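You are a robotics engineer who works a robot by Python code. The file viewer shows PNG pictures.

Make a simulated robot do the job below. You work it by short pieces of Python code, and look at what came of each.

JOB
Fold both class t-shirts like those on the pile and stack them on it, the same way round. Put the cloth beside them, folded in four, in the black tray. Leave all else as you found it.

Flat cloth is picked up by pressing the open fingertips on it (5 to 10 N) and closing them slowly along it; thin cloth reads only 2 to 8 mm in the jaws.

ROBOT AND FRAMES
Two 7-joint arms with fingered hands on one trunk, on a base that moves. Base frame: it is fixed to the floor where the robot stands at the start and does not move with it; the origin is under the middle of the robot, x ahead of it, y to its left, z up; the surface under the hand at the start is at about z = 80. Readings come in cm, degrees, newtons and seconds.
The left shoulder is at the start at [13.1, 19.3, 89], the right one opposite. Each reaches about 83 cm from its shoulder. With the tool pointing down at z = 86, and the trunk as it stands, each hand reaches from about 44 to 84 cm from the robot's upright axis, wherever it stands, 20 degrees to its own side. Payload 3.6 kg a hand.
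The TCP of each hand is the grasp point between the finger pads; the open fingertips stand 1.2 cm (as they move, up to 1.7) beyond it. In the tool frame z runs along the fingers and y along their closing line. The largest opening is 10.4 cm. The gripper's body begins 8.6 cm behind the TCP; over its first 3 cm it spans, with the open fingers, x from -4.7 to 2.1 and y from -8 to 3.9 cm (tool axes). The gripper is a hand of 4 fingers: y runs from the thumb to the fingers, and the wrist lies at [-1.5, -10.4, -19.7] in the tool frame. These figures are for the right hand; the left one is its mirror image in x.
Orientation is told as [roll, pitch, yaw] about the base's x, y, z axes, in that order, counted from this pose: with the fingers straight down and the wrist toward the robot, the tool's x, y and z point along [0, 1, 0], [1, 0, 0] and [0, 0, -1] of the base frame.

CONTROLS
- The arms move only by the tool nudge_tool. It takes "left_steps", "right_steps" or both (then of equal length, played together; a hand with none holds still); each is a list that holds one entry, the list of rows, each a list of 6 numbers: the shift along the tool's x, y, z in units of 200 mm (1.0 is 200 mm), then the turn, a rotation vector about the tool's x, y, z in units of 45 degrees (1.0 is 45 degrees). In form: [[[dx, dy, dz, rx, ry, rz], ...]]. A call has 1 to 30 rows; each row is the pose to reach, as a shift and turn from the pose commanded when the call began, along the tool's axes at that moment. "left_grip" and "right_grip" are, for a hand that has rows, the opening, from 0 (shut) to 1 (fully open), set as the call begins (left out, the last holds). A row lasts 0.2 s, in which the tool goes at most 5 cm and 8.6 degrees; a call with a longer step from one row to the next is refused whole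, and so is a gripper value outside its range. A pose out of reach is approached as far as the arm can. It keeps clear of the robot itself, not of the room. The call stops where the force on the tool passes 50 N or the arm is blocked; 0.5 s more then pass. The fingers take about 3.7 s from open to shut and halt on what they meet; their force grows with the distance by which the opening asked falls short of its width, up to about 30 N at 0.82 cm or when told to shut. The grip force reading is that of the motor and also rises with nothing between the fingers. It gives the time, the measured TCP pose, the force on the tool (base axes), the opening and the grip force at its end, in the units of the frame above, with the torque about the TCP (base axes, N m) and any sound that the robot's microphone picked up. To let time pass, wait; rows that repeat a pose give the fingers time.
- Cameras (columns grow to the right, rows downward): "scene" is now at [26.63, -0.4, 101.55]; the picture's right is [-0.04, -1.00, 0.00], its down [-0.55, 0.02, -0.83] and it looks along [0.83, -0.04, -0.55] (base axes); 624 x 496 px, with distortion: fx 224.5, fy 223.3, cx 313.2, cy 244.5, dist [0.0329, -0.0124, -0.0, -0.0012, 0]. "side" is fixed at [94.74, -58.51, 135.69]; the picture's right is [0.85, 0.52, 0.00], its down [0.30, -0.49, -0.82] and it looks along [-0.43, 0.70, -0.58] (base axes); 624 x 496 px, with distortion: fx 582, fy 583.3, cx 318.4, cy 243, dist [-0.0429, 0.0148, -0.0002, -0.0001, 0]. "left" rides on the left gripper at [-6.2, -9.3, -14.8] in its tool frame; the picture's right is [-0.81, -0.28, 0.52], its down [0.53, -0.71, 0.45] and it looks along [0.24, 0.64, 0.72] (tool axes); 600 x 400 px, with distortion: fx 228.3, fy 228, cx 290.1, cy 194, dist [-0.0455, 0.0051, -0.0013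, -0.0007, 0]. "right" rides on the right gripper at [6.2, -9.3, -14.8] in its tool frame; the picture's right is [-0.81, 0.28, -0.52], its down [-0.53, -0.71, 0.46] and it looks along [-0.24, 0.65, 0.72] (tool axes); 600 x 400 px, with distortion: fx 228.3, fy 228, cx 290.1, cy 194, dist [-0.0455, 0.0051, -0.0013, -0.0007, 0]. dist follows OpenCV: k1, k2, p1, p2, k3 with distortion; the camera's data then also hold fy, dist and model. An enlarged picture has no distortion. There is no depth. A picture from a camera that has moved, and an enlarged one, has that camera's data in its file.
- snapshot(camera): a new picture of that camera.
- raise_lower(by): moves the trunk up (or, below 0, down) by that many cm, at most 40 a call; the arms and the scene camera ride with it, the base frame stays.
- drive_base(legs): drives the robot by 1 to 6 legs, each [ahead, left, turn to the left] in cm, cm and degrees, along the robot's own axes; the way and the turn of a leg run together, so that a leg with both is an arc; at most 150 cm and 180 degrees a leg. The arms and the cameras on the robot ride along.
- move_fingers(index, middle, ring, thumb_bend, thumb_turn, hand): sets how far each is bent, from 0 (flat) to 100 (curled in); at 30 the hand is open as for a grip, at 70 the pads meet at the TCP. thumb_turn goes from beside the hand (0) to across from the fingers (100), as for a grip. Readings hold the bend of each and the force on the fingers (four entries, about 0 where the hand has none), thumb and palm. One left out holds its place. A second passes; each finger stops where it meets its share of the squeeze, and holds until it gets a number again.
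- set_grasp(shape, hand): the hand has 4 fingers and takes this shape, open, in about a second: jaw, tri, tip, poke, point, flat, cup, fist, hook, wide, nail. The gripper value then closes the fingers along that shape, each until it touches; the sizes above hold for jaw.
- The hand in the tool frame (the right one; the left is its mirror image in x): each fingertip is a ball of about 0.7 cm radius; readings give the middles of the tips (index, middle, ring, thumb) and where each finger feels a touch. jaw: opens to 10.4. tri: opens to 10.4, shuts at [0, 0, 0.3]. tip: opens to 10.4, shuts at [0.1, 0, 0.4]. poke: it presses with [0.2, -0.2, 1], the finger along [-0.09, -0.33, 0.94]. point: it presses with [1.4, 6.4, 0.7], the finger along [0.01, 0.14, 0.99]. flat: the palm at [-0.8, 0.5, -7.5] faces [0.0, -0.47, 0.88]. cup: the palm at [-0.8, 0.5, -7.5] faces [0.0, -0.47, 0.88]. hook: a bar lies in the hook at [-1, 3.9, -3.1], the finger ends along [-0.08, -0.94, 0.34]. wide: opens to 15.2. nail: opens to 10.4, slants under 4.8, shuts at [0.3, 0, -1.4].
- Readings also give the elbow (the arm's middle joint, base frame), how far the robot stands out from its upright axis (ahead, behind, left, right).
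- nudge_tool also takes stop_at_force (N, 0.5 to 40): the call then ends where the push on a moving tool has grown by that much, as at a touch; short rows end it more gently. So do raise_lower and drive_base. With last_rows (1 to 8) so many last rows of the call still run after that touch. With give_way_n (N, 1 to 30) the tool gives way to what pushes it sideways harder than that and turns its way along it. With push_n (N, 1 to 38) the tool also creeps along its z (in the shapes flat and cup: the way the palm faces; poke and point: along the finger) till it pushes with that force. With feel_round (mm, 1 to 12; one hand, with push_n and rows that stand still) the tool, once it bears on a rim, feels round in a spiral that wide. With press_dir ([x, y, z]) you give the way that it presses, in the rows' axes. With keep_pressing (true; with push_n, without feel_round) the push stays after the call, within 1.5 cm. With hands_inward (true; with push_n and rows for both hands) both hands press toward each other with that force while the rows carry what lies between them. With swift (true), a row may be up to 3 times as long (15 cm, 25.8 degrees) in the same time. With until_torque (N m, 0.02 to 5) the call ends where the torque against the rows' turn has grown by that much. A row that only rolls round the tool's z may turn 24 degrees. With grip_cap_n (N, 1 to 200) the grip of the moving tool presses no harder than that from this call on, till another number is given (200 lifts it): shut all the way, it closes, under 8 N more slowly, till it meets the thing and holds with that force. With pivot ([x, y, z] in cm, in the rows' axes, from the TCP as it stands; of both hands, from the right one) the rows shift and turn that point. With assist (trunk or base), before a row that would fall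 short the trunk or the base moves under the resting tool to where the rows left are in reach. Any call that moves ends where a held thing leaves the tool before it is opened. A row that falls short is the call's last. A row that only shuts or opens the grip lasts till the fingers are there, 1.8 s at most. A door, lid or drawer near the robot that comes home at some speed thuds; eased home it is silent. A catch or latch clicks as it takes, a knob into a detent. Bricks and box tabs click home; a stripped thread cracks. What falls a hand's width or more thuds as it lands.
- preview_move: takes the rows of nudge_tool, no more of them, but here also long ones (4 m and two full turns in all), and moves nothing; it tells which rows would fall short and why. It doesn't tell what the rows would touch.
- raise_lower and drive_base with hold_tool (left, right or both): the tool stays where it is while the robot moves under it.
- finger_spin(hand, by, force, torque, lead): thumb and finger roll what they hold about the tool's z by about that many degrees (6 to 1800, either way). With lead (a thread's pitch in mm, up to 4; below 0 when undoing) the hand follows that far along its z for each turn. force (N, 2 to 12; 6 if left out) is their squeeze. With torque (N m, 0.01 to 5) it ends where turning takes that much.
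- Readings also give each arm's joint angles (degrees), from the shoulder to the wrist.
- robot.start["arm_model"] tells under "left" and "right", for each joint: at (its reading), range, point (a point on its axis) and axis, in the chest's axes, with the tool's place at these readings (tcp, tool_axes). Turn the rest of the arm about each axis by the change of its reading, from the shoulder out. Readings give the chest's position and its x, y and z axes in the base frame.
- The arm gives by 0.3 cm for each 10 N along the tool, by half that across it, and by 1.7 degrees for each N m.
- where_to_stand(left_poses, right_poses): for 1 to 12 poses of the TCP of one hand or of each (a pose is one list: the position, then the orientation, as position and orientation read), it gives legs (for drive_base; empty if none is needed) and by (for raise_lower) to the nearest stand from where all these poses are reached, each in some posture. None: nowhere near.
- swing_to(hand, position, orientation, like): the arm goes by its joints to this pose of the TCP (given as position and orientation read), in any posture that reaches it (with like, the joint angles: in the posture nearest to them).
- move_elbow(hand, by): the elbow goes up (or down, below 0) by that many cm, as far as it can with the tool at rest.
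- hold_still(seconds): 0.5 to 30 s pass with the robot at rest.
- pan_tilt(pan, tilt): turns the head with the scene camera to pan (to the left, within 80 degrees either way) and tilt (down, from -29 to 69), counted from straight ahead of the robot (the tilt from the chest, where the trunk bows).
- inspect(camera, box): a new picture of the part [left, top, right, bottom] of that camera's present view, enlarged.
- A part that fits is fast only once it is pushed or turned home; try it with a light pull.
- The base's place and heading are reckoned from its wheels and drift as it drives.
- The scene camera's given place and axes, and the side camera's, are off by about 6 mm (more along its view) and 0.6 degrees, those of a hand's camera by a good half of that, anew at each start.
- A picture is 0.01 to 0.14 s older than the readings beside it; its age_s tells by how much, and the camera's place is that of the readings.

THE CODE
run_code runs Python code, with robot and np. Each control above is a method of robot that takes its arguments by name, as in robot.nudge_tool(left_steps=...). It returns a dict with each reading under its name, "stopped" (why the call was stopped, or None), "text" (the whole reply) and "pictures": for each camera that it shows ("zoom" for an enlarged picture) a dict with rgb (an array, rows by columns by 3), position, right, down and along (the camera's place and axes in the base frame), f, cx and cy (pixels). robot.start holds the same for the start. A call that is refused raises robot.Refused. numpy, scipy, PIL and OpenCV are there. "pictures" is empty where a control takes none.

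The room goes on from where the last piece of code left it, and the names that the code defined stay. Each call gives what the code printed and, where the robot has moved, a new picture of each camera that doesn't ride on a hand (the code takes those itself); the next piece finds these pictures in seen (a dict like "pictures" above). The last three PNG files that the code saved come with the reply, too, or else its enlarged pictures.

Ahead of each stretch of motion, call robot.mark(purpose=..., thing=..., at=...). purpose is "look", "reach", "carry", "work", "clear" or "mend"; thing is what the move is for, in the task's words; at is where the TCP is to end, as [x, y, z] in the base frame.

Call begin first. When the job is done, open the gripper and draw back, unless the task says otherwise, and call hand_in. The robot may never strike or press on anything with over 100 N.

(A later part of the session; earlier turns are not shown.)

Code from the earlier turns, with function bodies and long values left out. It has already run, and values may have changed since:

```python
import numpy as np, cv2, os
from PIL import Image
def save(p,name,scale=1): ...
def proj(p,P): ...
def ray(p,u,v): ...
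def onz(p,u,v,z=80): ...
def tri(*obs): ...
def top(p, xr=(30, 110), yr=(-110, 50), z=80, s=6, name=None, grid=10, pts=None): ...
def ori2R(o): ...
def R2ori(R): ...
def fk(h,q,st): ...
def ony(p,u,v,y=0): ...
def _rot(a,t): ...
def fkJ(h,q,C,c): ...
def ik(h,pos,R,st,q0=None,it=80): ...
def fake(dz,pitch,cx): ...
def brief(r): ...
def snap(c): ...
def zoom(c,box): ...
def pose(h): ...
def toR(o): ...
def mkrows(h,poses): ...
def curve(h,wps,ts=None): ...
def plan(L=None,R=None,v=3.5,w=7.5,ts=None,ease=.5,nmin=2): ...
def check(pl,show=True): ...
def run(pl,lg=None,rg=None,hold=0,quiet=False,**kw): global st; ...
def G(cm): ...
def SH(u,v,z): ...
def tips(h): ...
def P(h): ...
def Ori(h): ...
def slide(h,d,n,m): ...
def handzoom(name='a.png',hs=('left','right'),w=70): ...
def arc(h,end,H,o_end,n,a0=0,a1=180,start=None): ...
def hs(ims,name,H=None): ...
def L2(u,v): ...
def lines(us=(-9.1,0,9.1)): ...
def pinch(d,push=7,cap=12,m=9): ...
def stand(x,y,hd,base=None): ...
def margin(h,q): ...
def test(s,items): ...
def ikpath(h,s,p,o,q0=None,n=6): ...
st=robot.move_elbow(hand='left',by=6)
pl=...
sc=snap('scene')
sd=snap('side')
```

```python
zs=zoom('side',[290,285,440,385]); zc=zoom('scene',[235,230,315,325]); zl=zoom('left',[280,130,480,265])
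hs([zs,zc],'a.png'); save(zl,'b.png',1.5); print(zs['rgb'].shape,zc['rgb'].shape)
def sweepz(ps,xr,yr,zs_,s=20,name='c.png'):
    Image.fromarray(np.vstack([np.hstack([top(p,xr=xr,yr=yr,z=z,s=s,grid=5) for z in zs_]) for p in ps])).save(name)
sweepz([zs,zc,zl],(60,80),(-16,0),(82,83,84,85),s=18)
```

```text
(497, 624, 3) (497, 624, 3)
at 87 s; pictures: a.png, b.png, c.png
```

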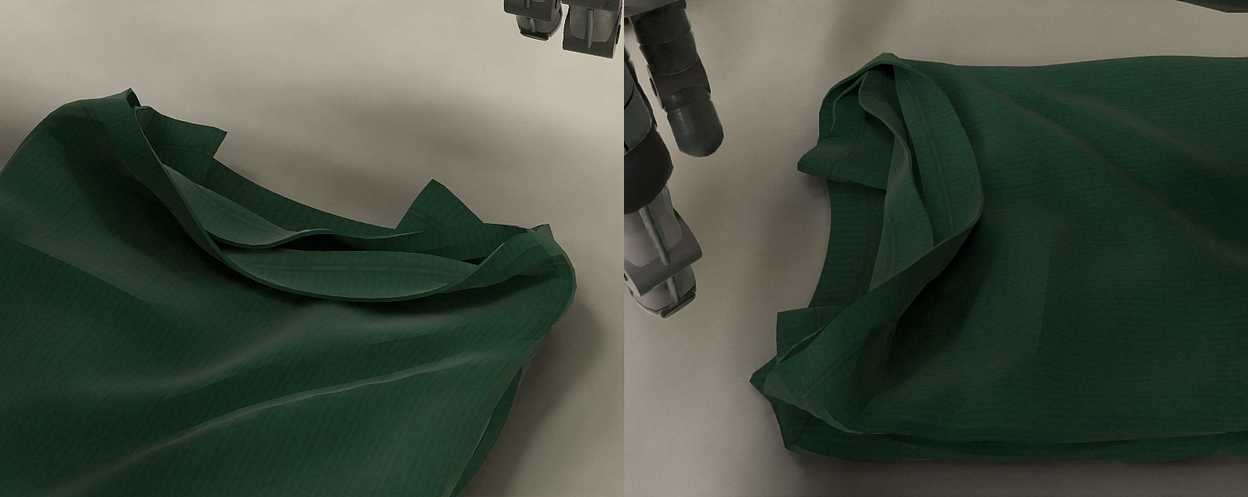

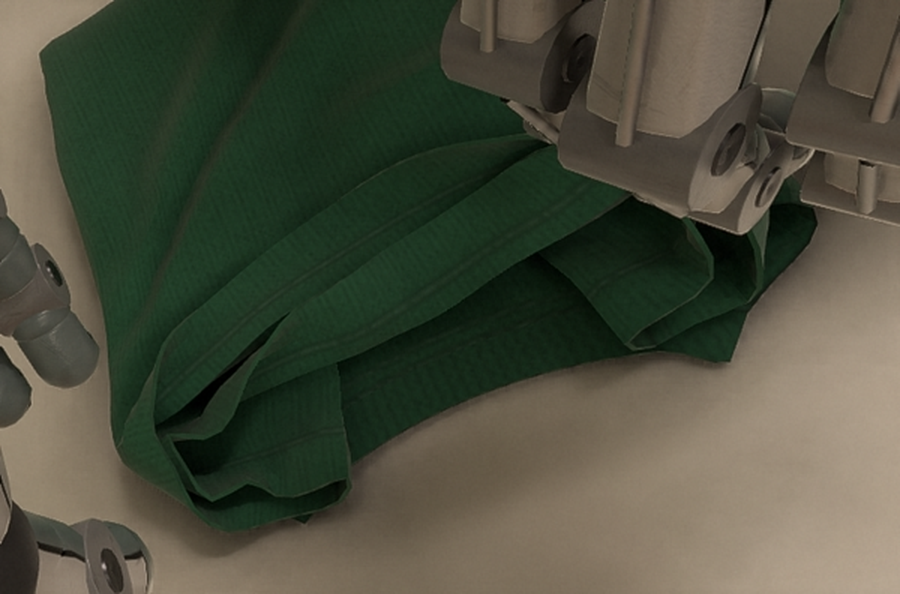

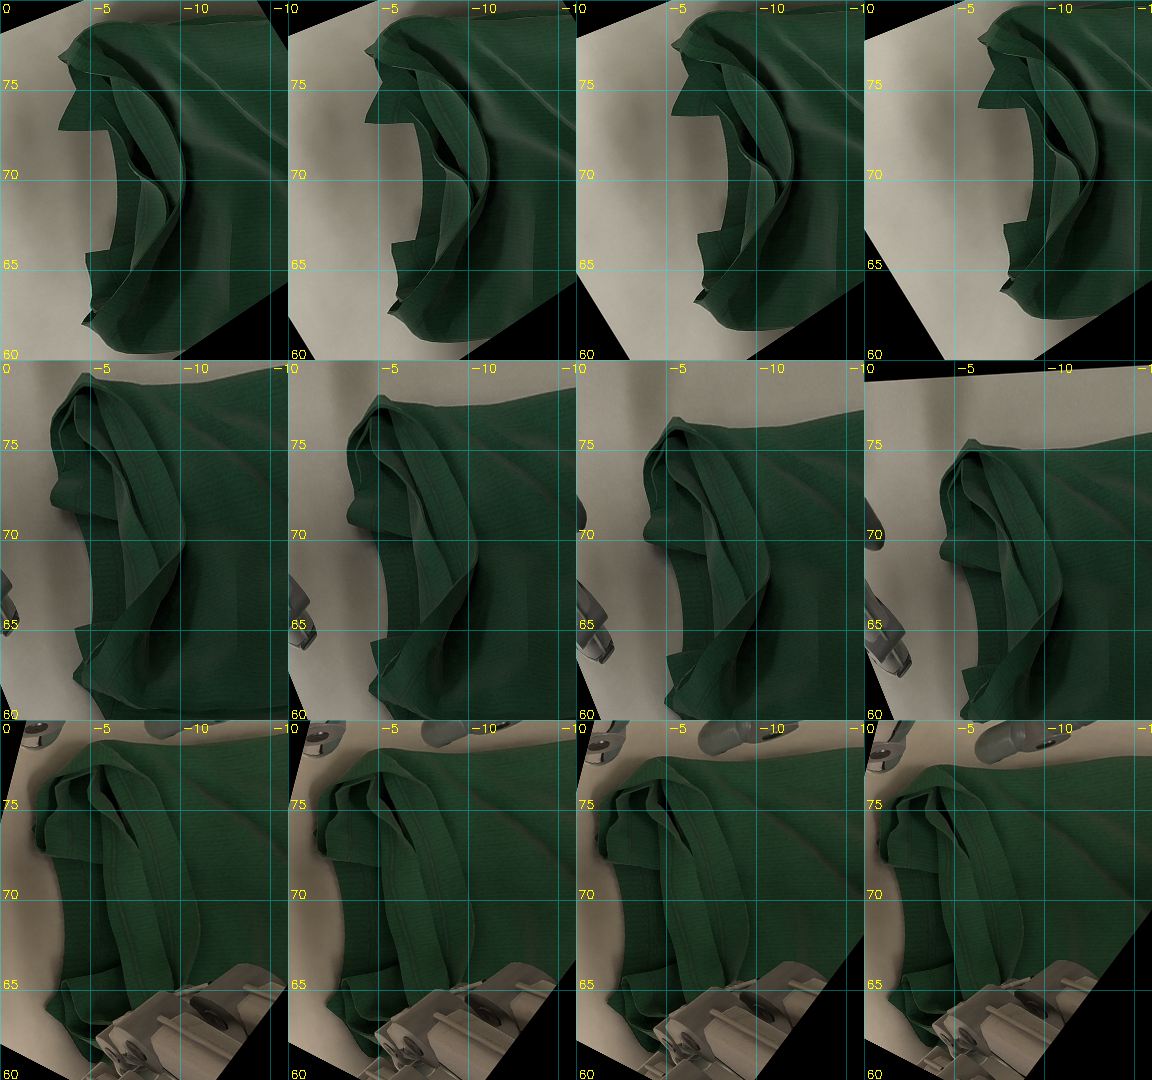

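```python
robot.mark(purpose='work',thing='green t-shirt, smooth the hem',at=[69.8,-1,82.7])
pl=plan(L=[([79,2,91],None),([81,4,91],[0,0,-80])],R=[([66.5,-12.5,88.5],[0,0,52]),([69.3,-14,83.2],[0,0,56])],v=1.8,ts=[.55,1])
pl2=None
check(pl); run(pl,rg=G(1.5),quiet=True)
pl=plan(R=[([69.5,-9,82.9],None),([69.5,-3,82.6],None),([69,-0.5,84],None),([66,-2,89],[0,0,45])],v=1.2)
check(pl); run(pl)
hs([zoom('side',[210,270,450,470]),zoom('scene',[225,220,385,340])],'a.png')
sc=snap('scene'); sd=snap('side')
hs([top(sc,xr=(54,86),yr=(-32,4),z=81.5,s=16,grid=5),top(sd,xr=(54,86),yr=(-32,4),z=81.5,s=16,grid=5)],'b.png')
```

```text
left 14 rows; ik err 0.02 elbow min z 103.0 q [129.  41. -75.  58. 115. -87. -60.]
right 14 rows; ik err 0.05 elbow min z 98.2 q [ 118.   30.  -78.  110. -109.   66. -155.]
every row is in reach
left fingertips at the last pose, as now bent (base frame): [[80.8, 1.7, 90.5], [82.4, 1.9, 90.5], [84.1, 2.3, 90.9], [80.5, 6.3, 90.6]]
right fingertips at the last pose, as now bent (base frame): [[70.0, -11.8, 82.8], [71.4, -12.8, 82.8], [72.8, -13.7, 83.2], [68.0, -15.9, 82.9]]
right 24 rows; ik err 0.02 elbow min z 97.9 q [ 127.    7.  -77.  102. -116.   79. -130.]
every row is in reach
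right fingertips at the last pose, as now bent (base frame): [[66.5, -0.6, 88.5], [67.8, -1.8, 88.6], [68.9, -2.9, 89.0], [64.9, -3.1, 88.6]]
{'clock': 95.1, 'stopped': None, 'robot x, y, heading': [18.22, -18.68, 0.3], 'chest position': [26.4, -18.37, 103.02]}
left pos [80.95, 3.98, 90.94] ori [-0.2, 0.0, -79.9] F [0.2, 0.4, 0.2] open 3.17 gf 0.1 ff [0.1, 0.1, 0.0, 0.0, 0.0, 0.0] elb [53.1, 19.5, 103.3]
right pos [66.0, -2.04, 88.98] ori [-0.4, -0.1, 45.2] F [-0.3, 0.1, 0.0] open 1.5 gf 0.0 ff [0.1, 0.1, 0.0, 0.0, 0.0, 0.0] elb [59.4, -38.7, 102.3]
at 95 s; pictures: scene, side, a.png, b.png
```

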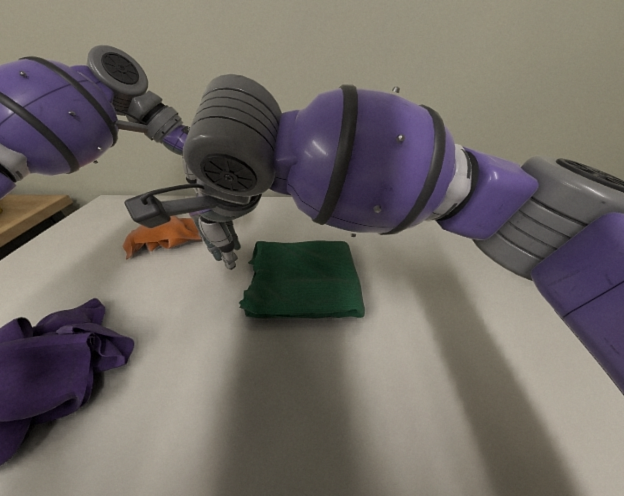

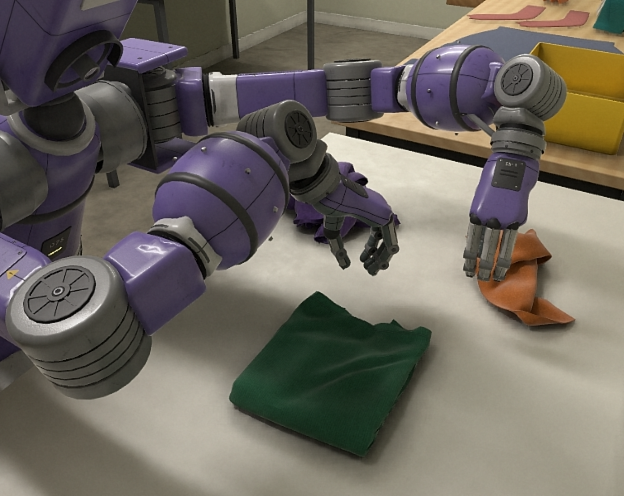

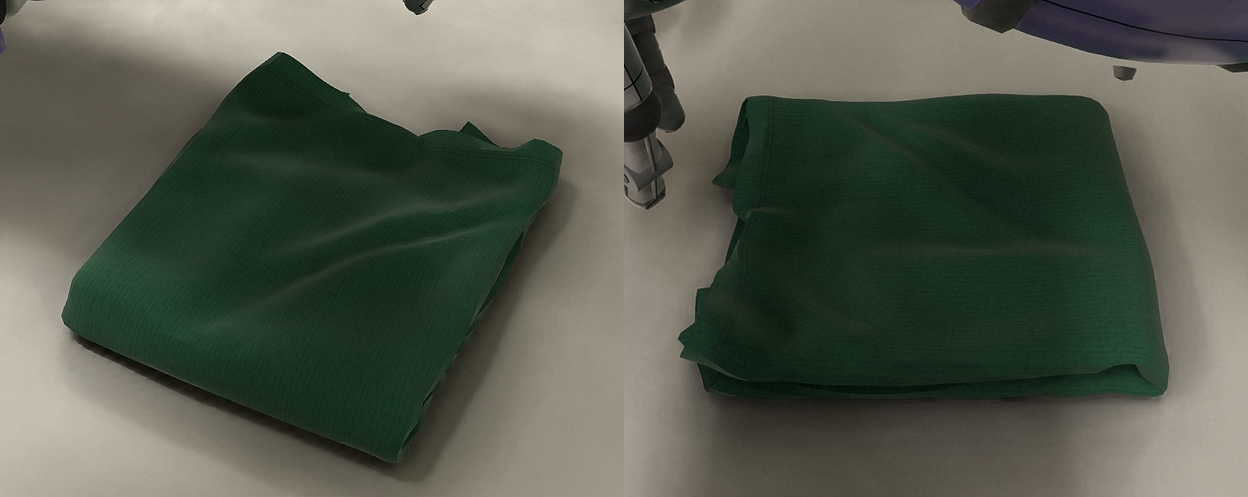

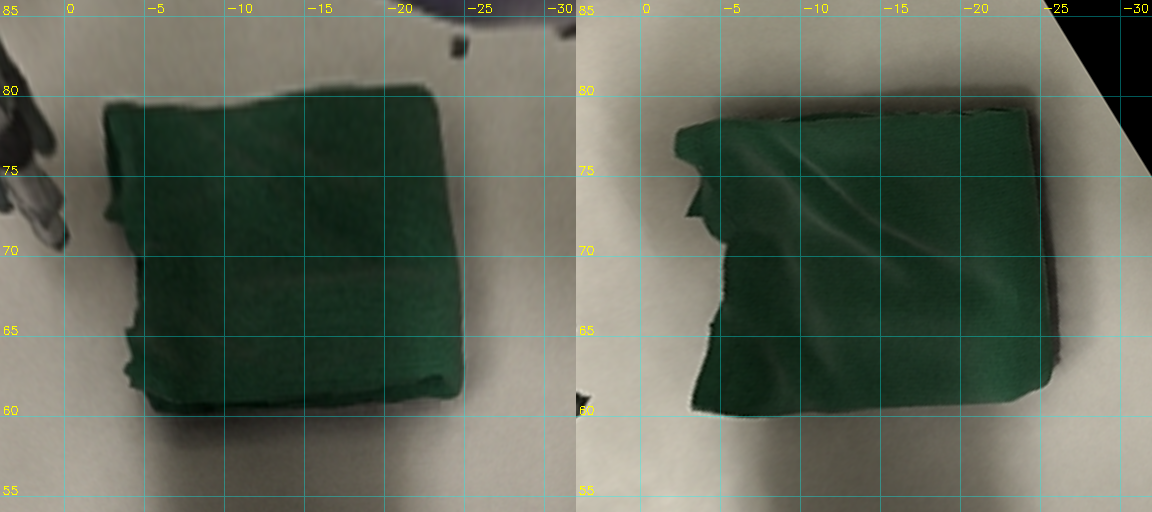

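```python
gl=np.array([76.0,-6.3,82.7]); gr=np.array([62.0,-7.5,82.6])
robot.mark(purpose='reach',thing='folded green t-shirt, corners of the open end',at=gl.tolist())
pl=plan(L=[([77.5,-3,88.5],[0,-4,-78]),(gl+[0,0,2],[0,-6,-76]),(gl,None)],R=[([62.5,-6.5,88],[0,-5,-15]),(gr+[0,0,2],[0,-8,-28]),(gr,None)],v=2,w=7,ts=[.6,.83,1])
t=check(pl)
def handpts(h,p,Rm):
    m=1 if h=='right' else -1
    S=[([0,0,0],1.5),([-1,2.5,-4.5],2.6),([-1,0,-9.5],3.8),([0,-5,-8],2.5),([-1.3,-5.5,-13.5],4),([-1.5,-10.4,-19.7],5.5),([6.2,-9.3,-14.8],2.4)]
    return [(np.asarray(p)+toR(Rm)@(np.array(c)*[m,1,1]),r_) for c,r_ in S]
def clear(pl):
    n=len(next(iter(pl.values()))); best=99; q={'left':None,'right':None}
    for i in range(n):
        B={}
        for h in ('left','right'):
            p,Rm=pl[h][i] if h in pl else pose(h)
            q[h],e,Pp=ik(h,np.asarray(p,float),toR(Rm),st,q[h])
            B[h]=handpts(h,p,Rm)+[(Pp[3],6),(Pp[3]+(Pp[5]-Pp[3])*.3,5),(Pp[3]+(Pp[5]-Pp[3])*.6,7)]
        d=min((np.linalg.norm(a-b)-ra-rb,ia,ib) for ia,(a,ra) in enumerate(B['left']) for ib,(b,rb) in enumerate(B['right']))
        if d[0]<best: best=d[0]; who=(i,d[1],d[2])
    print('arm-arm clearance',round(best,1),who)
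clear(pl)
```

```text
left 18 rows; ik err 0.04 elbow min z 98.3 q [116.  48. -75.  89. 110. -62. -41.]
right 18 rows; ik err 0.05 elbow min z 102.4 q [ 135.   -9.  -98.  105. -113.  114.  -42.]
every row is in reach
left fingertips at the last pose, as now bent (base frame): [[76.0, -8.6, 82.5], [77.6, -8.3, 82.5], [79.2, -7.8, 82.9], [75.4, -4.0, 82.1]]
right fingertips at the last pose, as now bent (base frame): [[63.5, -7.7, 82.4], [62.8, -9.2, 82.4], [62.0, -10.6, 82.8], [60.7, -6.8, 82.1]]
arm-arm clearance 4.7 (14, 9, 6)
at 95 s; pictures: scene, side
```

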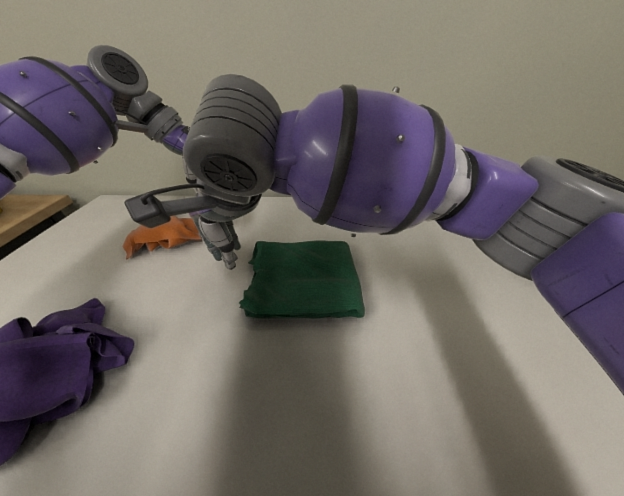

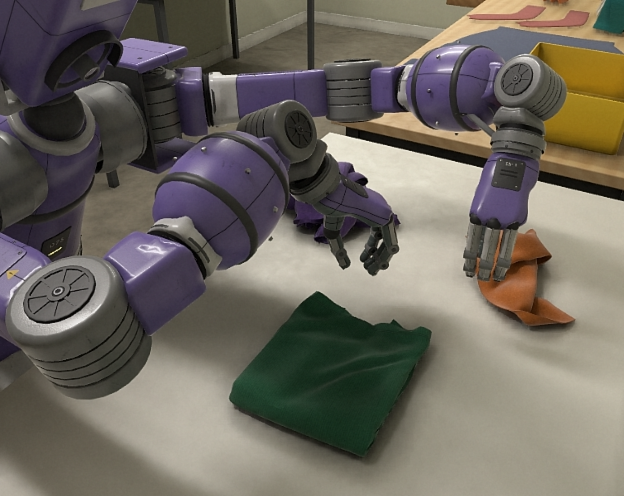

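```python
gl=np.array([76.0,-6.3,82.6]); gr=np.array([62.1,-7.4,82.4])
pl=plan(L=[([77.5,-3,88.5],[0,-4,-78]),(gl+[0,0,2],[0,-6,-76]),(gl,None)],R=[([62.5,-6.5,88],[0,-5,-8]),(gr+[0,0,2],[0,-8,-18]),(gr,None)],v=2,w=7,ts=[.6,.83,1])
t=check(pl); clear(pl)
run(pl,lg=G(4.3),rg=G(3.4),quiet=True)
handzoom('b.png',w=90)
pinch({'left':1.4,'right':1.1},push=8,cap=14,m=10)
handzoom('a.png',w=90)
hs([zoom('side',[270,250,450,400]),zoom('scene',[225,220,385,340])],'c.png')
```

```text
left 17 rows; ik err 0.04 elbow min z 98.2 q [116.  48. -75.  89. 110. -62. -42.]
right 17 rows; ik err 0.04 elbow min z 102.4 q [ 130.   -5.  -95.  110. -123.  114.  -52.]
every row is in reach
left fingertips at the last pose, as now bent (base frame): [[76.0, -8.6, 82.4], [77.6, -8.3, 82.4], [79.2, -7.8, 82.8], [75.4, -4.0, 82.0]]
right fingertips at the last pose, as now bent (base frame): [[63.6, -7.3, 82.2], [63.2, -8.9, 82.2], [62.6, -10.4, 82.6], [60.7, -7.0, 81.9]]
arm-arm clearance 6.8 (13, 9, 6)
left down [76.02 -6.39 81.84] [-0.3, 1.4, 7.0] [[76.1, -9.4, 81.7], [77.7, -8.9, 81.8], [79.5, -8.5, 82.2], [75.3, -3.6, 81.2]]
right down [62.14 -7.38 81.59] [-0.9, -0.2, 4.3] [[64.6, -7.6, 81.6], [64.0, -9.1, 81.5], [63.6, -10.7, 82.0], [59.8, -6.7, 81.0]]
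{'clock': 102.7, 'stopped': None, 'robot x, y, heading': [18.22, -18.68, 0.3], 'chest position': [26.34, -18.37, 103.02]}
left pos [76.39, -7.77, 81.81] ori [0.2, -6.1, -76.0] F [-0.9, 0.6, 6.9] open 0.42 gf 13.7 ff [0.0, 0.0, 0.0, 0.0, 0.0, 0.0] elb [51.3, 21.4, 98.0]
right pos [63.3, -7.75, 81.73] ori [0.1, -8.2, -18.0] F [1.5, -0.3, 8.5] open 0.0 gf 14.9 ff [0.0, 0.0, 0.0, 0.1, 0.0, 0.0] elb [58.7, -32.1, 106.1]
left [[-0.64, 0.11, 0.34], [1.14, 0.2, 0.35], [2.76, 0.0, 0.05], [-0.03, -1.69, 0.29]]
right [[0.57, 0.6, 0.53], [-1.18, 0.8, 0.32], [-2.8, 0.02, 0.04], [-0.09, -1.04, 0.43]]
at 103 s; pictures: scene, side, b.png, a.png, c.png
```

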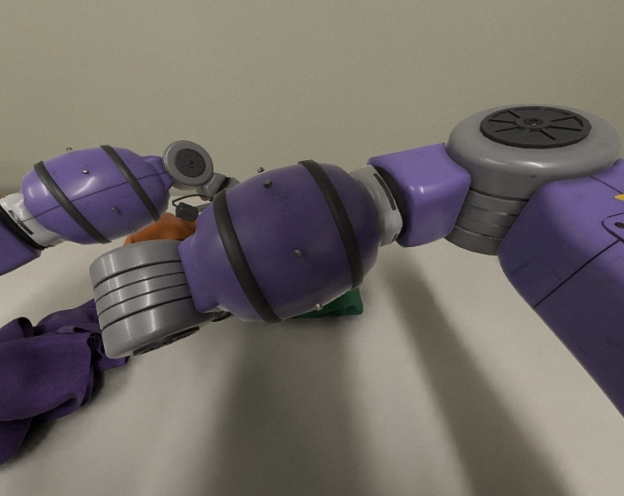

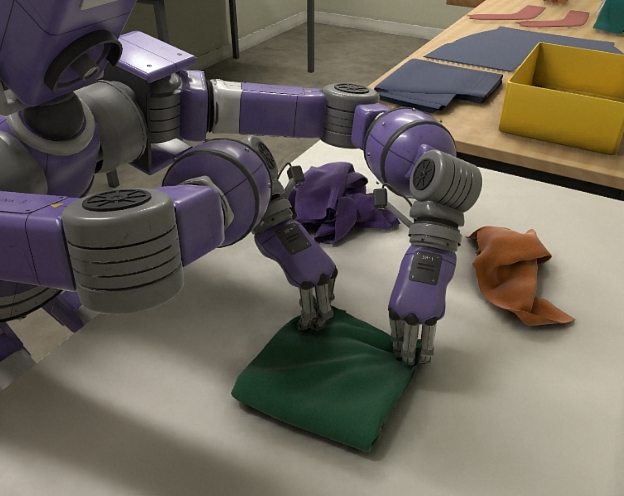

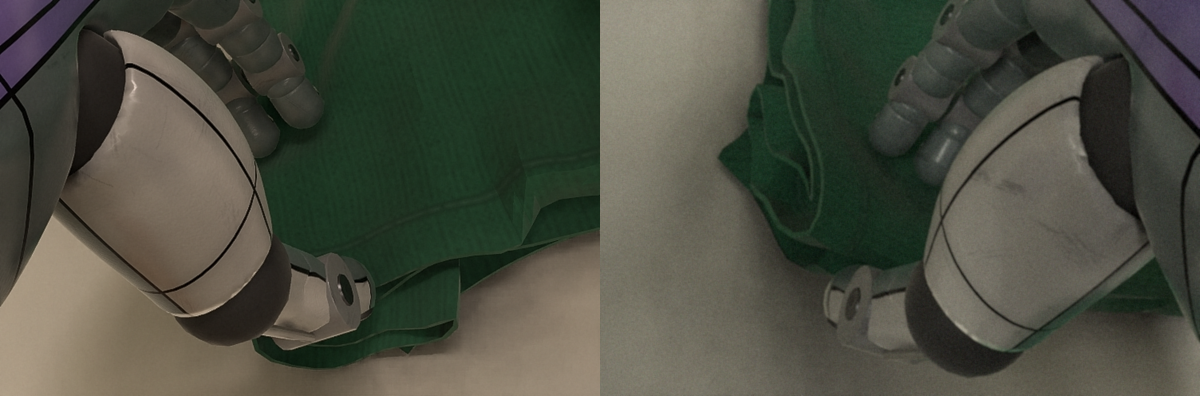

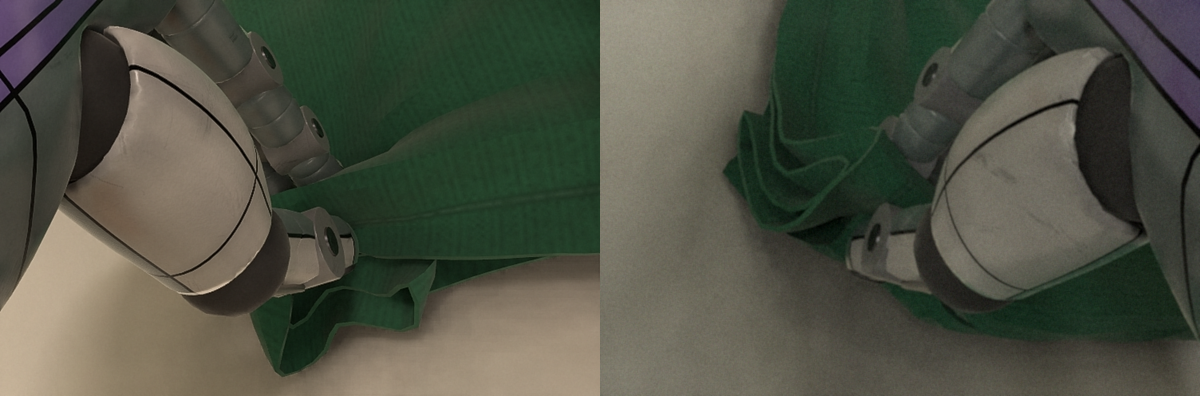

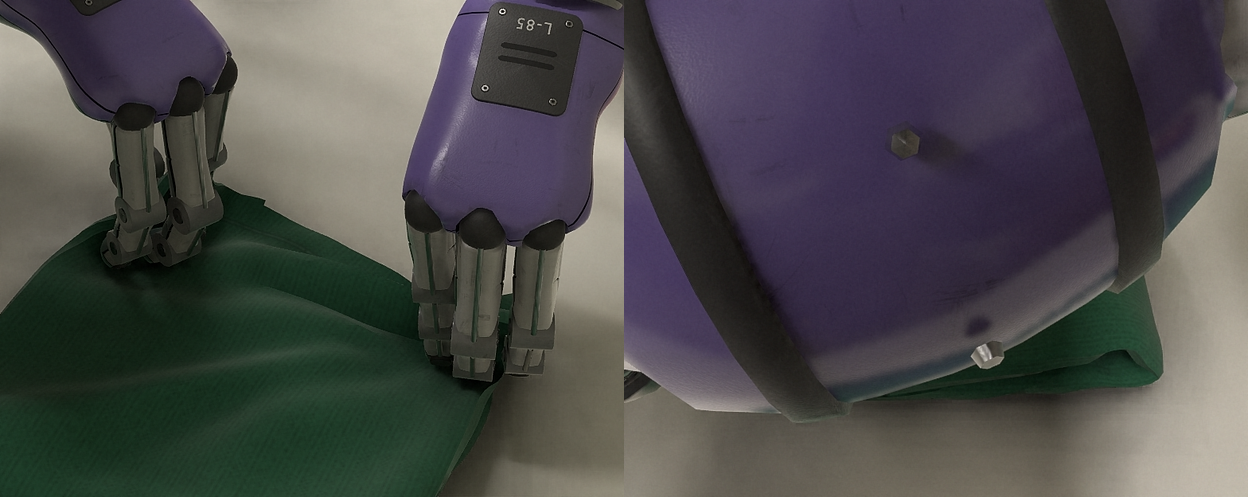

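```python
robot.mark(purpose='carry',thing='folded green t-shirt',at=[76.4,-11,90])
pl=plan(L=[([76.5,-8.5,85],None),([76.6,-11,90],[0,-10,-72])],R=[([63.3,-8.5,85],[0,-9,-15]),([63.3,-11,90],[0,-14,-5])],v=1.3)
t=check(pl); clear(pl); run(pl)
handzoom('a.png',w=150)
hs([zoom('side',[210,230,470,470]),zoom('scene',[200,200,400,360])],'c.png')
```

```text
left 9 rows; ik err 0.02 elbow min z 98.3 q [123.  44. -74.  91. 109. -61. -29.]
right 9 rows; ik err 0.03 elbow min z 106.6 q [ 146.    6.  -94.  123. -119.  105.  -61.]
every row is in reach
left fingertips at the last pose, as now bent (base frame): [[76.4, -11.1, 89.3], [77.6, -10.9, 89.2], [79.3, -10.2, 89.6], [76.2, -9.5, 89.1]]
right fingertips at the last pose, as now bent (base frame): [[64.0, -10.5, 89.3], [64.0, -12.3, 89.5], [63.2, -13.7, 89.5], [62.3, -11.1, 89.0]]
arm-arm clearance 5.9 (0, 6, 2)
{'clock': 105.8, 'stopped': None, 'robot x, y, heading': [18.22, -18.68, 0.3], 'chest position': [26.4, -18.36, 103.06]}
left pos [76.6, -11.02, 89.62] ori [-0.3, -9.8, -72.0] F [0.3, 0.7, -0.3] open 0.0 gf 14.7 ff [0.0, 0.0, 0.0, 0.0, 0.0, 0.0] elb [52.3, 20.6, 100.8]
right pos [63.31, -11.01, 89.61] ori [-0.1, -13.5, -4.8] F [0.1, 0.1, -0.1] open 0.0 gf 14.0 ff [0.1, 0.0, 0.0, 0.0, 0.0, 0.0] elb [57.4, -38.0, 112.9]
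at 106 s; pictures: scene, side, a.png, c.png
```

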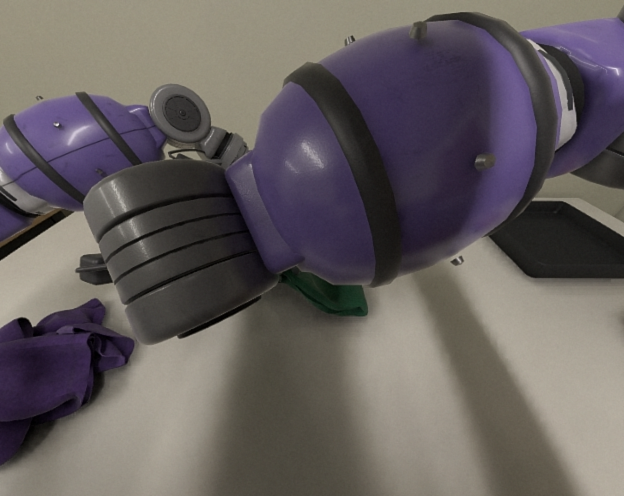

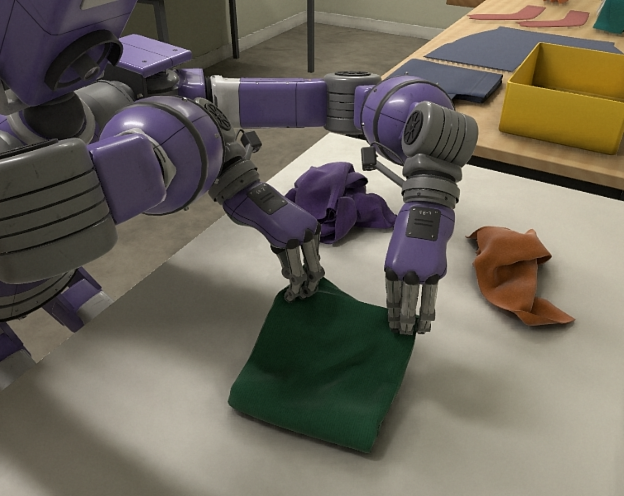

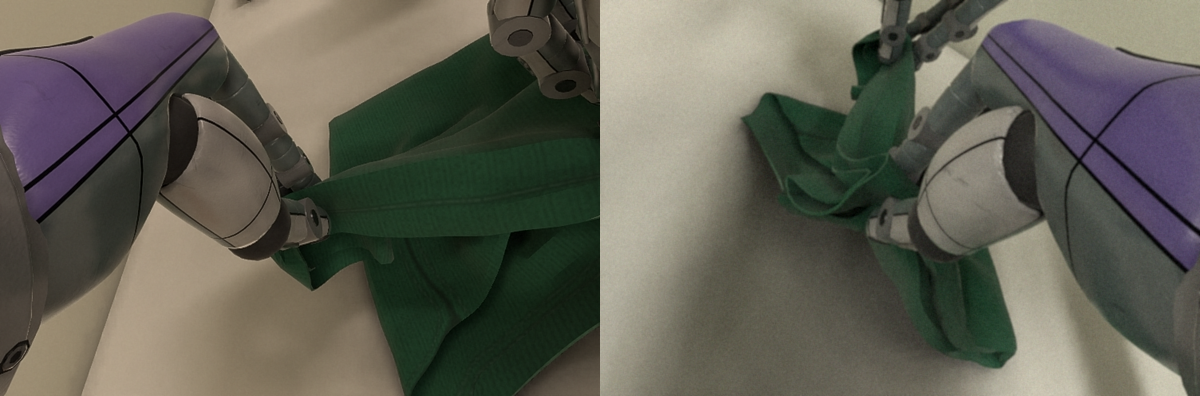

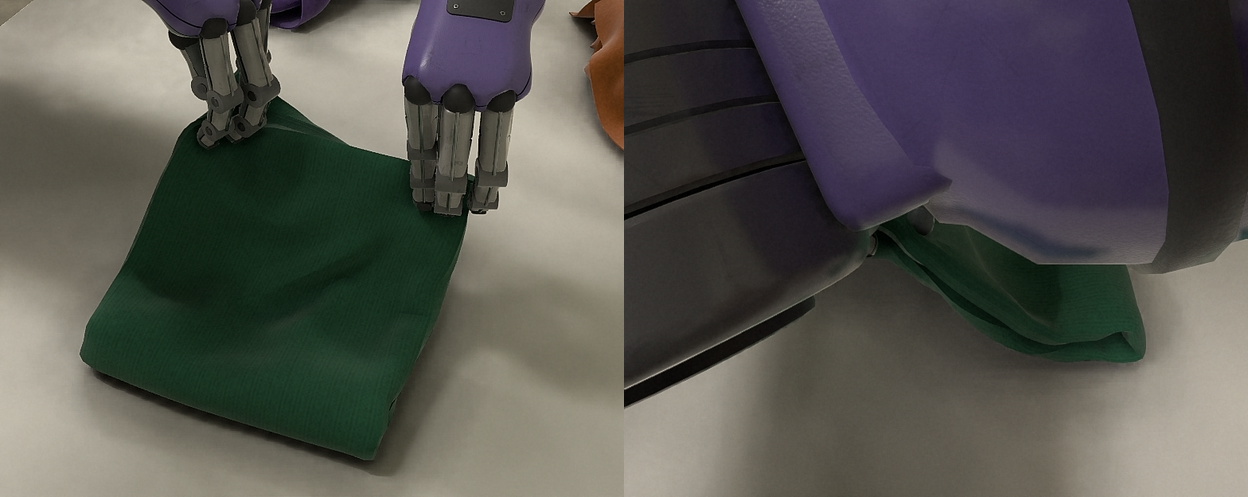

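```python
robot.mark(purpose='mend',thing='folded green t-shirt, far corner',at=[76.6,-7,84])
pl=plan(L=[([76.6,-10.2,85.5],[0,-7,-80]),([76.6,-9.8,82.8],[0,-6,-88])],R=[([63.3,-8.7,85],[0,-9,-10]),([63.2,-7.9,82.3],[0,-8,-14])],v=1.3)
t=check(pl); clear(pl); run(pl,quiet=True)
pl=plan(L=[([76.7,-8.8,83.2],[0,-6,-92]),([76.9,-6.6,84.2],[0,-8,-104])],v=.6,w=3)
t=check(pl); run(pl,lg=G(5.0))
print(tips('left').round(1))
handzoom('a.png',w=110)
lc=snap('left'); rc=snap('right'); sd=snap('side')
hs([top(p,xr=(68,84),yr=(-14,2),z=80.4,s=28,grid=2,pts=tips('left')) for p in (lc,rc,sd)],'b.png')
save(zoom('side',[340,280,470,390]),'c.png')
```

```text
left 8 rows; ik err 0.04 elbow min z 98.0 q [117.  39. -74.  80. 114. -70. -53.]
right 8 rows; ik err 0.02 elbow min z 108.1 q [ 140.   -3. -102.  112. -118.  102.  -51.]
every row is in reach
left fingertips at the last pose, as now bent (base frame): [[76.3, -10.0, 82.5], [77.7, -9.9, 82.3], [79.4, -9.7, 82.8], [76.8, -8.3, 82.3]]
right fingertips at the last pose, as now bent (base frame): [[64.0, -7.5, 81.9], [63.7, -9.2, 82.0], [62.6, -10.6, 82.2], [62.2, -7.7, 81.8]]
arm-arm clearance 6.0 (2, 6, 2)
left 8 rows; ik err 0.04 elbow min z 98.1 q [119.  35. -72.  65. 122. -87. -74.]
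every row is in reach
left fingertips at the last pose, as now bent (base frame): [[76.6, -6.7, 83.9], [78.0, -7.1, 83.7], [79.7, -7.3, 84.2], [77.4, -5.2, 83.7]]
{'clock': 109.9, 'stopped': None, 'robot x, y, heading': [18.22, -18.68, 0.3], 'chest position': [26.42, -18.37, 102.92]}
left pos [76.96, -6.6, 84.21] ori [0.0, -8.0, -103.9] F [0.2, 0.2, -0.2] open 4.97 gf 0.0 ff [0.0, 0.0, 0.0, 0.0, 0.0, 0.0] elb [54.9, 16.4, 98.4]
right pos [63.19, -7.9, 82.36] ori [0.2, -8.2, -14.2] F [-0.3, -0.3, 1.5] open 0.0 gf 13.8 ff [0.0, 0.0, 0.0, 0.1, 0.0, 0.0] elb [58.7, -33.1, 106.7]
[[ 75.6  -9.6  84.3]
 [ 77.2 -10.   84.2]
 [ 78.9 -10.4  84.7]
 [ 77.8  -3.5  83.5]]
at 110 s; pictures: scene, side, a.png, b.png, c.png
```

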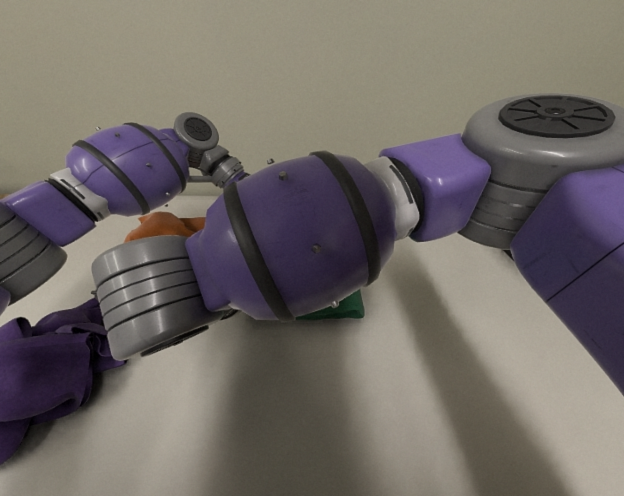

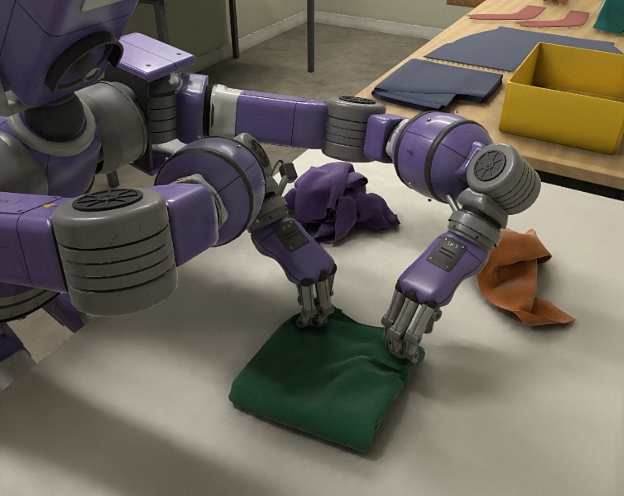

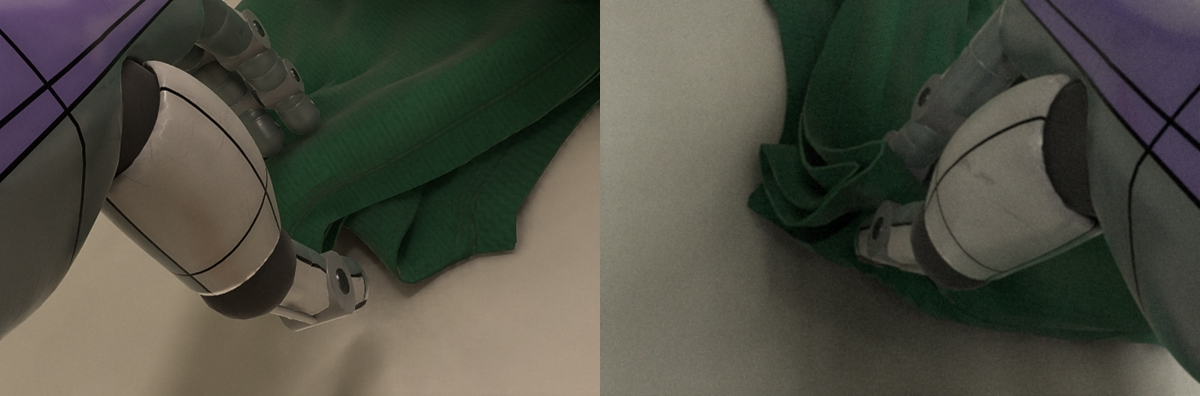

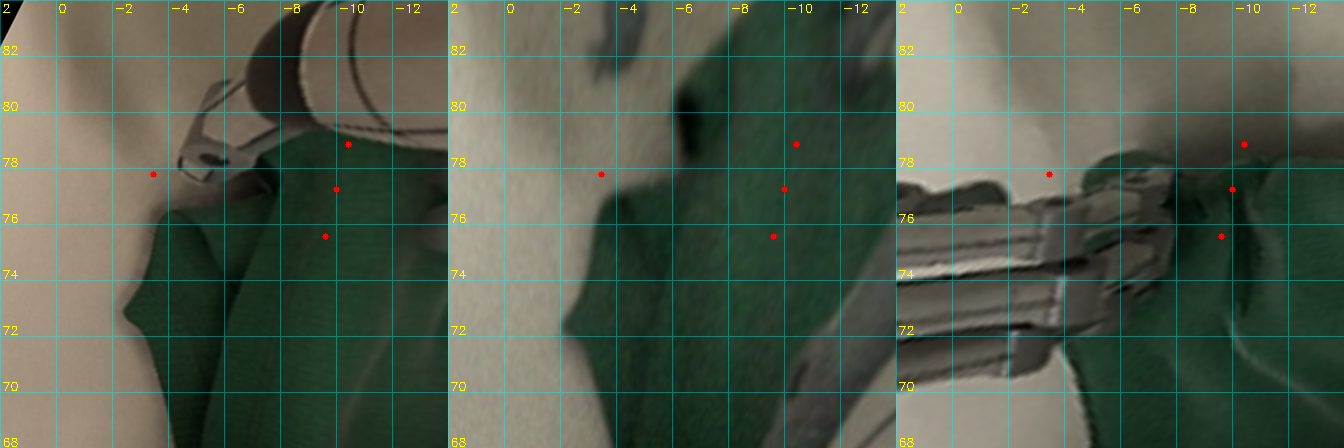

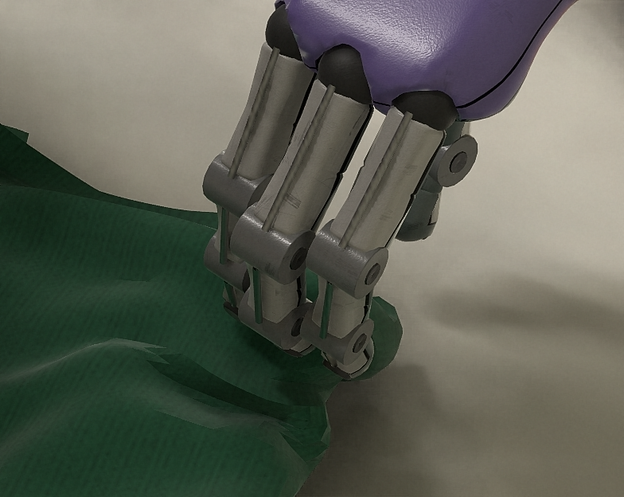

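```python
robot.mark(purpose='mend',thing='folded green t-shirt, far corner',at=[75.2,-7.4,81.7])
pl=plan(L=[([75.5,-6.8,83.3],[0,-7,-102]),([75.3,-6.8,82.3],None)],v=.7,w=3)
run(pl,quiet=True)
pinch({'left':1.0},push=8,cap=14,m=11)
handzoom('b.png',hs=('left',),w=90)
robot.mark(purpose='carry',thing='folded green t-shirt',at=[75.6,-11,90])
pl=plan(L=[(P('left')+[0.1,-.7,3.3],None),([75.8,-11,90],[0,-8,-90])],R=[([63.2,-8.5,85.3],[0,-9,-12]),([63.2,-11.2,90],[0,-14,-3])],v=1.3)
t=check(pl); clear(pl); run(pl)
handzoom('a.png',w=150)
hs([zoom('side',[210,230,470,470]),zoom('scene',[200,200,400,360])],'c.png')
```

```text
left down [75.23 -6.91 81.71] [0.0, 1.4, 5.9] [[73.9, -10.0, 81.8], [75.6, -10.3, 81.7], [77.2, -10.7, 82.1], [75.9, -3.8, 81.0]]
{'clock': 115.2, 'stopped': None, 'robot x, y, heading': [18.22, -18.68, 0.3], 'chest position': [26.35, -18.39, 102.96]}
left pos [75.01, -8.08, 81.83] ori [0.0, -7.7, -102.2] F [-0.6, -0.7, 9.3] open 1.17 gf 14.3 ff [0.1, 0.0, 0.0, 0.1, 0.0, 0.0] elb [53.8, 17.8, 97.0]
right pos [63.14, -7.91, 82.38] ori [0.2, -8.3, -14.2] F [-0.1, -0.3, 1.1] open 0.0 gf 14.0 ff [0.0, 0.1, 0.0, 0.0, 0.1, 0.0] elb [58.7, -33.1, 106.7]
left [[-0.61, 1.25, 0.55], [1.1, 1.33, 0.32], [2.65, 0.93, 0.17], [-0.19, -1.2, 0.25]]
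left 9 rows; ik err 0.04 elbow min z 97.3 q [123.  38. -71.  80. 118. -75. -50.]
right 9 rows; ik err 0.03 elbow min z 107.1 q [ 146.    8.  -94.  125. -120.  103.  -63.]
every row is in reach
left fingertips at the last pose, as now bent (base frame): [[75.2, -12.2, 89.1], [76.9, -12.4, 89.4], [78.6, -11.8, 89.5], [75.7, -9.8, 89.1]]
right fingertips at the last pose, as now bent (base frame): [[64.0, -10.7, 89.6], [64.0, -12.4, 89.7], [63.2, -13.9, 89.9], [62.3, -11.3, 89.3]]
arm-arm clearance 5.8 (0, 1, 1)
{'clock': 117.8, 'stopped': None, 'robot x, y, heading': [18.22, -18.68, 0.3], 'chest position': [26.45, -18.38, 102.86]}
left pos [75.84, -10.98, 89.46] ori [-0.1, -7.4, -89.9] F [-0.9, 0.7, -0.6] open 0.75 gf 14.4 ff [0.0, 0.0, 0.0, 0.0, 0.0, 0.1] elb [54.3, 17.8, 100.4]
right pos [63.32, -11.22, 89.91] ori [0.2, -13.8, -2.8] F [0.9, 0.1, -0.1] open 0.0 gf 13.8 ff [0.0, 0.1, 0.1, 0.1, 0.0, 0.0] elb [57.3, -38.8, 113.1]
at 118 s; pictures: scene, side, b.png, a.png, c.png
```

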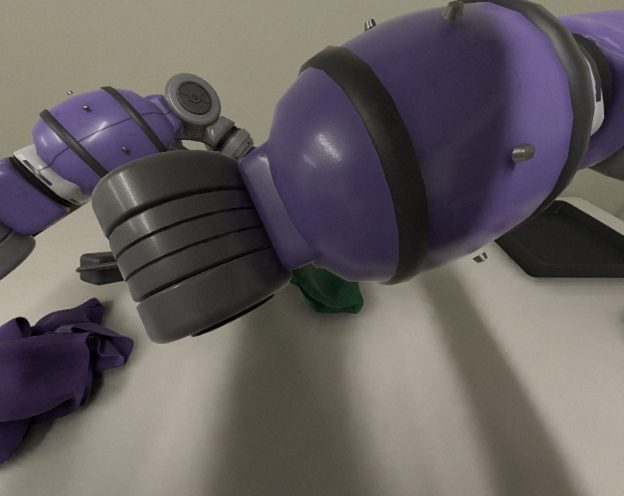

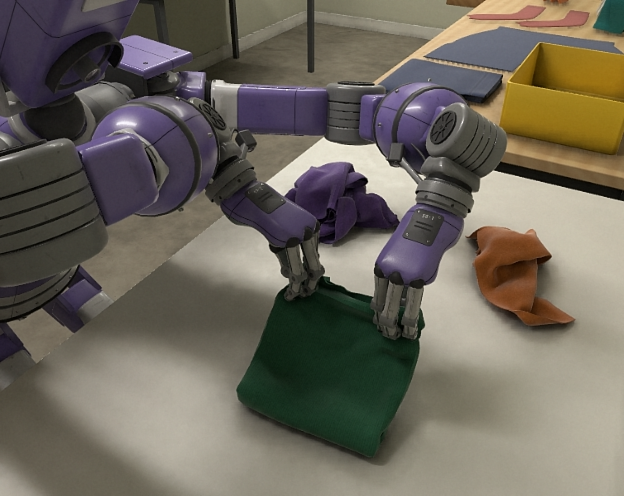

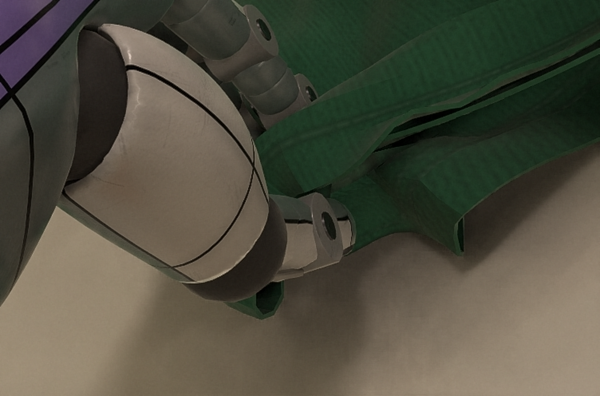

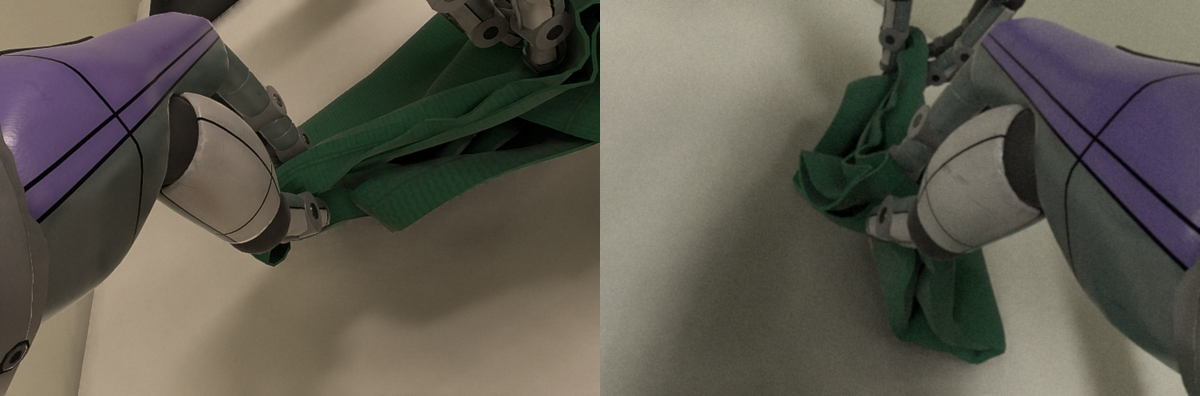

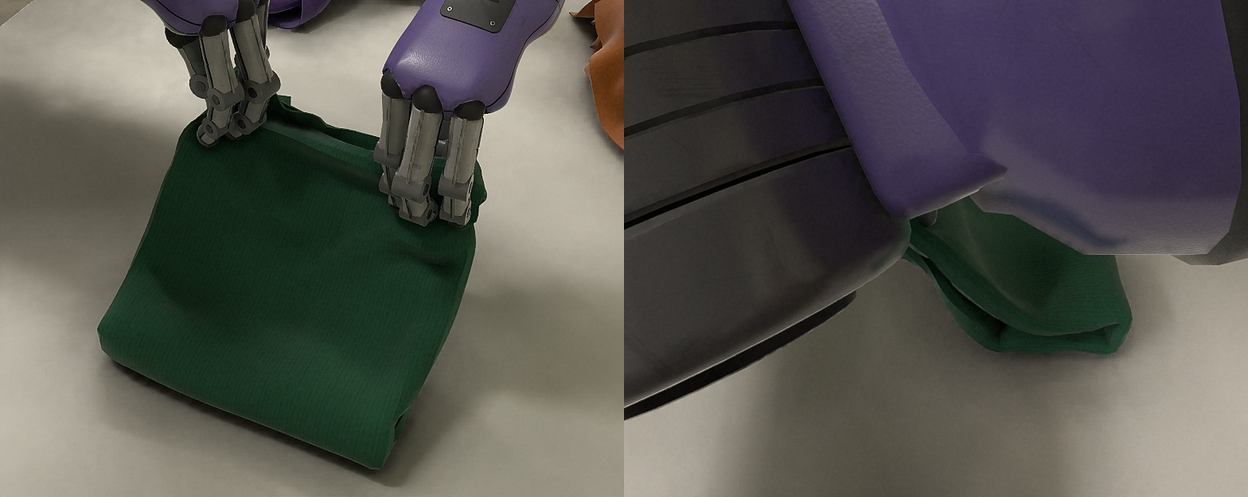

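```python
def pair(M,z,th,d,oL,oR):
    e=np.array([np.cos(np.radians(th)),np.sin(np.radians(th))]); M=np.array(M,float)
    return (np.r_[M+e*d/2,z],oL),(np.r_[M-e*d/2,z],oR)
W=[pair((69.6,-17),96.5,1,12.3,[0,-10,-82],[0,-16,3]),pair((69.5,-22.5),102,8,12.3,[0,-13,-74],[0,-20,8]),
   pair((69.3,-27),104,32,12.3,[0,-16,-60],[0,-21,13]),pair((69,-31),104.5,55,12.3,[0,-18,-48],[0,-22,17]),
   pair((68.7,-35),104.5,78,12.3,[0,-20,-35],[0,-22,21]),pair((68.4,-38.7),104.5,101,12.3,[0,-22,-22],[0,-22,25])]
pl=plan(L=[w[0] for w in W],R=[w[1] for w in W],v=1.7,w=4,ts=[.2,.38,.54,.69,.84,1])
t=check(pl); clear(pl)
print([round(np.linalg.norm(a[0]-b[0]),1) for a,b in zip(pl['left'],pl['right'])])
```

```text
left 35 rows; ik err 0.05 elbow min z 100.7 q [158.  11. -86. 110.  64. -79.  85.]
right 35 rows; ik err 0.05 elbow min z 104.9 q [ 152.   83.  -81.  119.  -86.   60. -162.]
every row is in reach
left fingertips at the last pose, as now bent (base frame): [[68.0, -33.5, 104.4], [68.7, -32.1, 104.6], [68.8, -30.3, 104.6], [66.3, -32.1, 103.7]]
right fingertips at the last pose, as now bent (base frame): [[69.9, -43.8, 104.4], [70.7, -45.4, 104.5], [70.6, -47.1, 104.6], [68.7, -45.1, 103.9]]
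arm-arm clearance 6.6 (7, 2, 1)
[np.float64(12.5), np.float64(12.5), np.float64(12.5), np.float64(12.4), np.float64(12.4), np.float64(12.4), np.float64(12.3), np.float64(12.3), np.float64(12.3), np.float64(12.3), np.float64(12.3), np.float64(12.3), np.float64(12.3), np.float64(12.3), np.float64(12.3), np.float64(12.3), np.float64(12.2), np.float64(12.3), np.float64(12.3), np.float64(12.3), np.float64(12.3), np.float64(12.3), np.float64(12.3), np.float64(12.3), np.float64(12.3), np.float64(12.3), np.float64(12.3), np.float64(12.3), np.float64(12.3), np.float64(12.3), np.float64(12.3), np.float64(12.3), np.float64(12.3), np.float64(12.3), np.float64(12.3)]
at 118 s; pictures: scene, side
```

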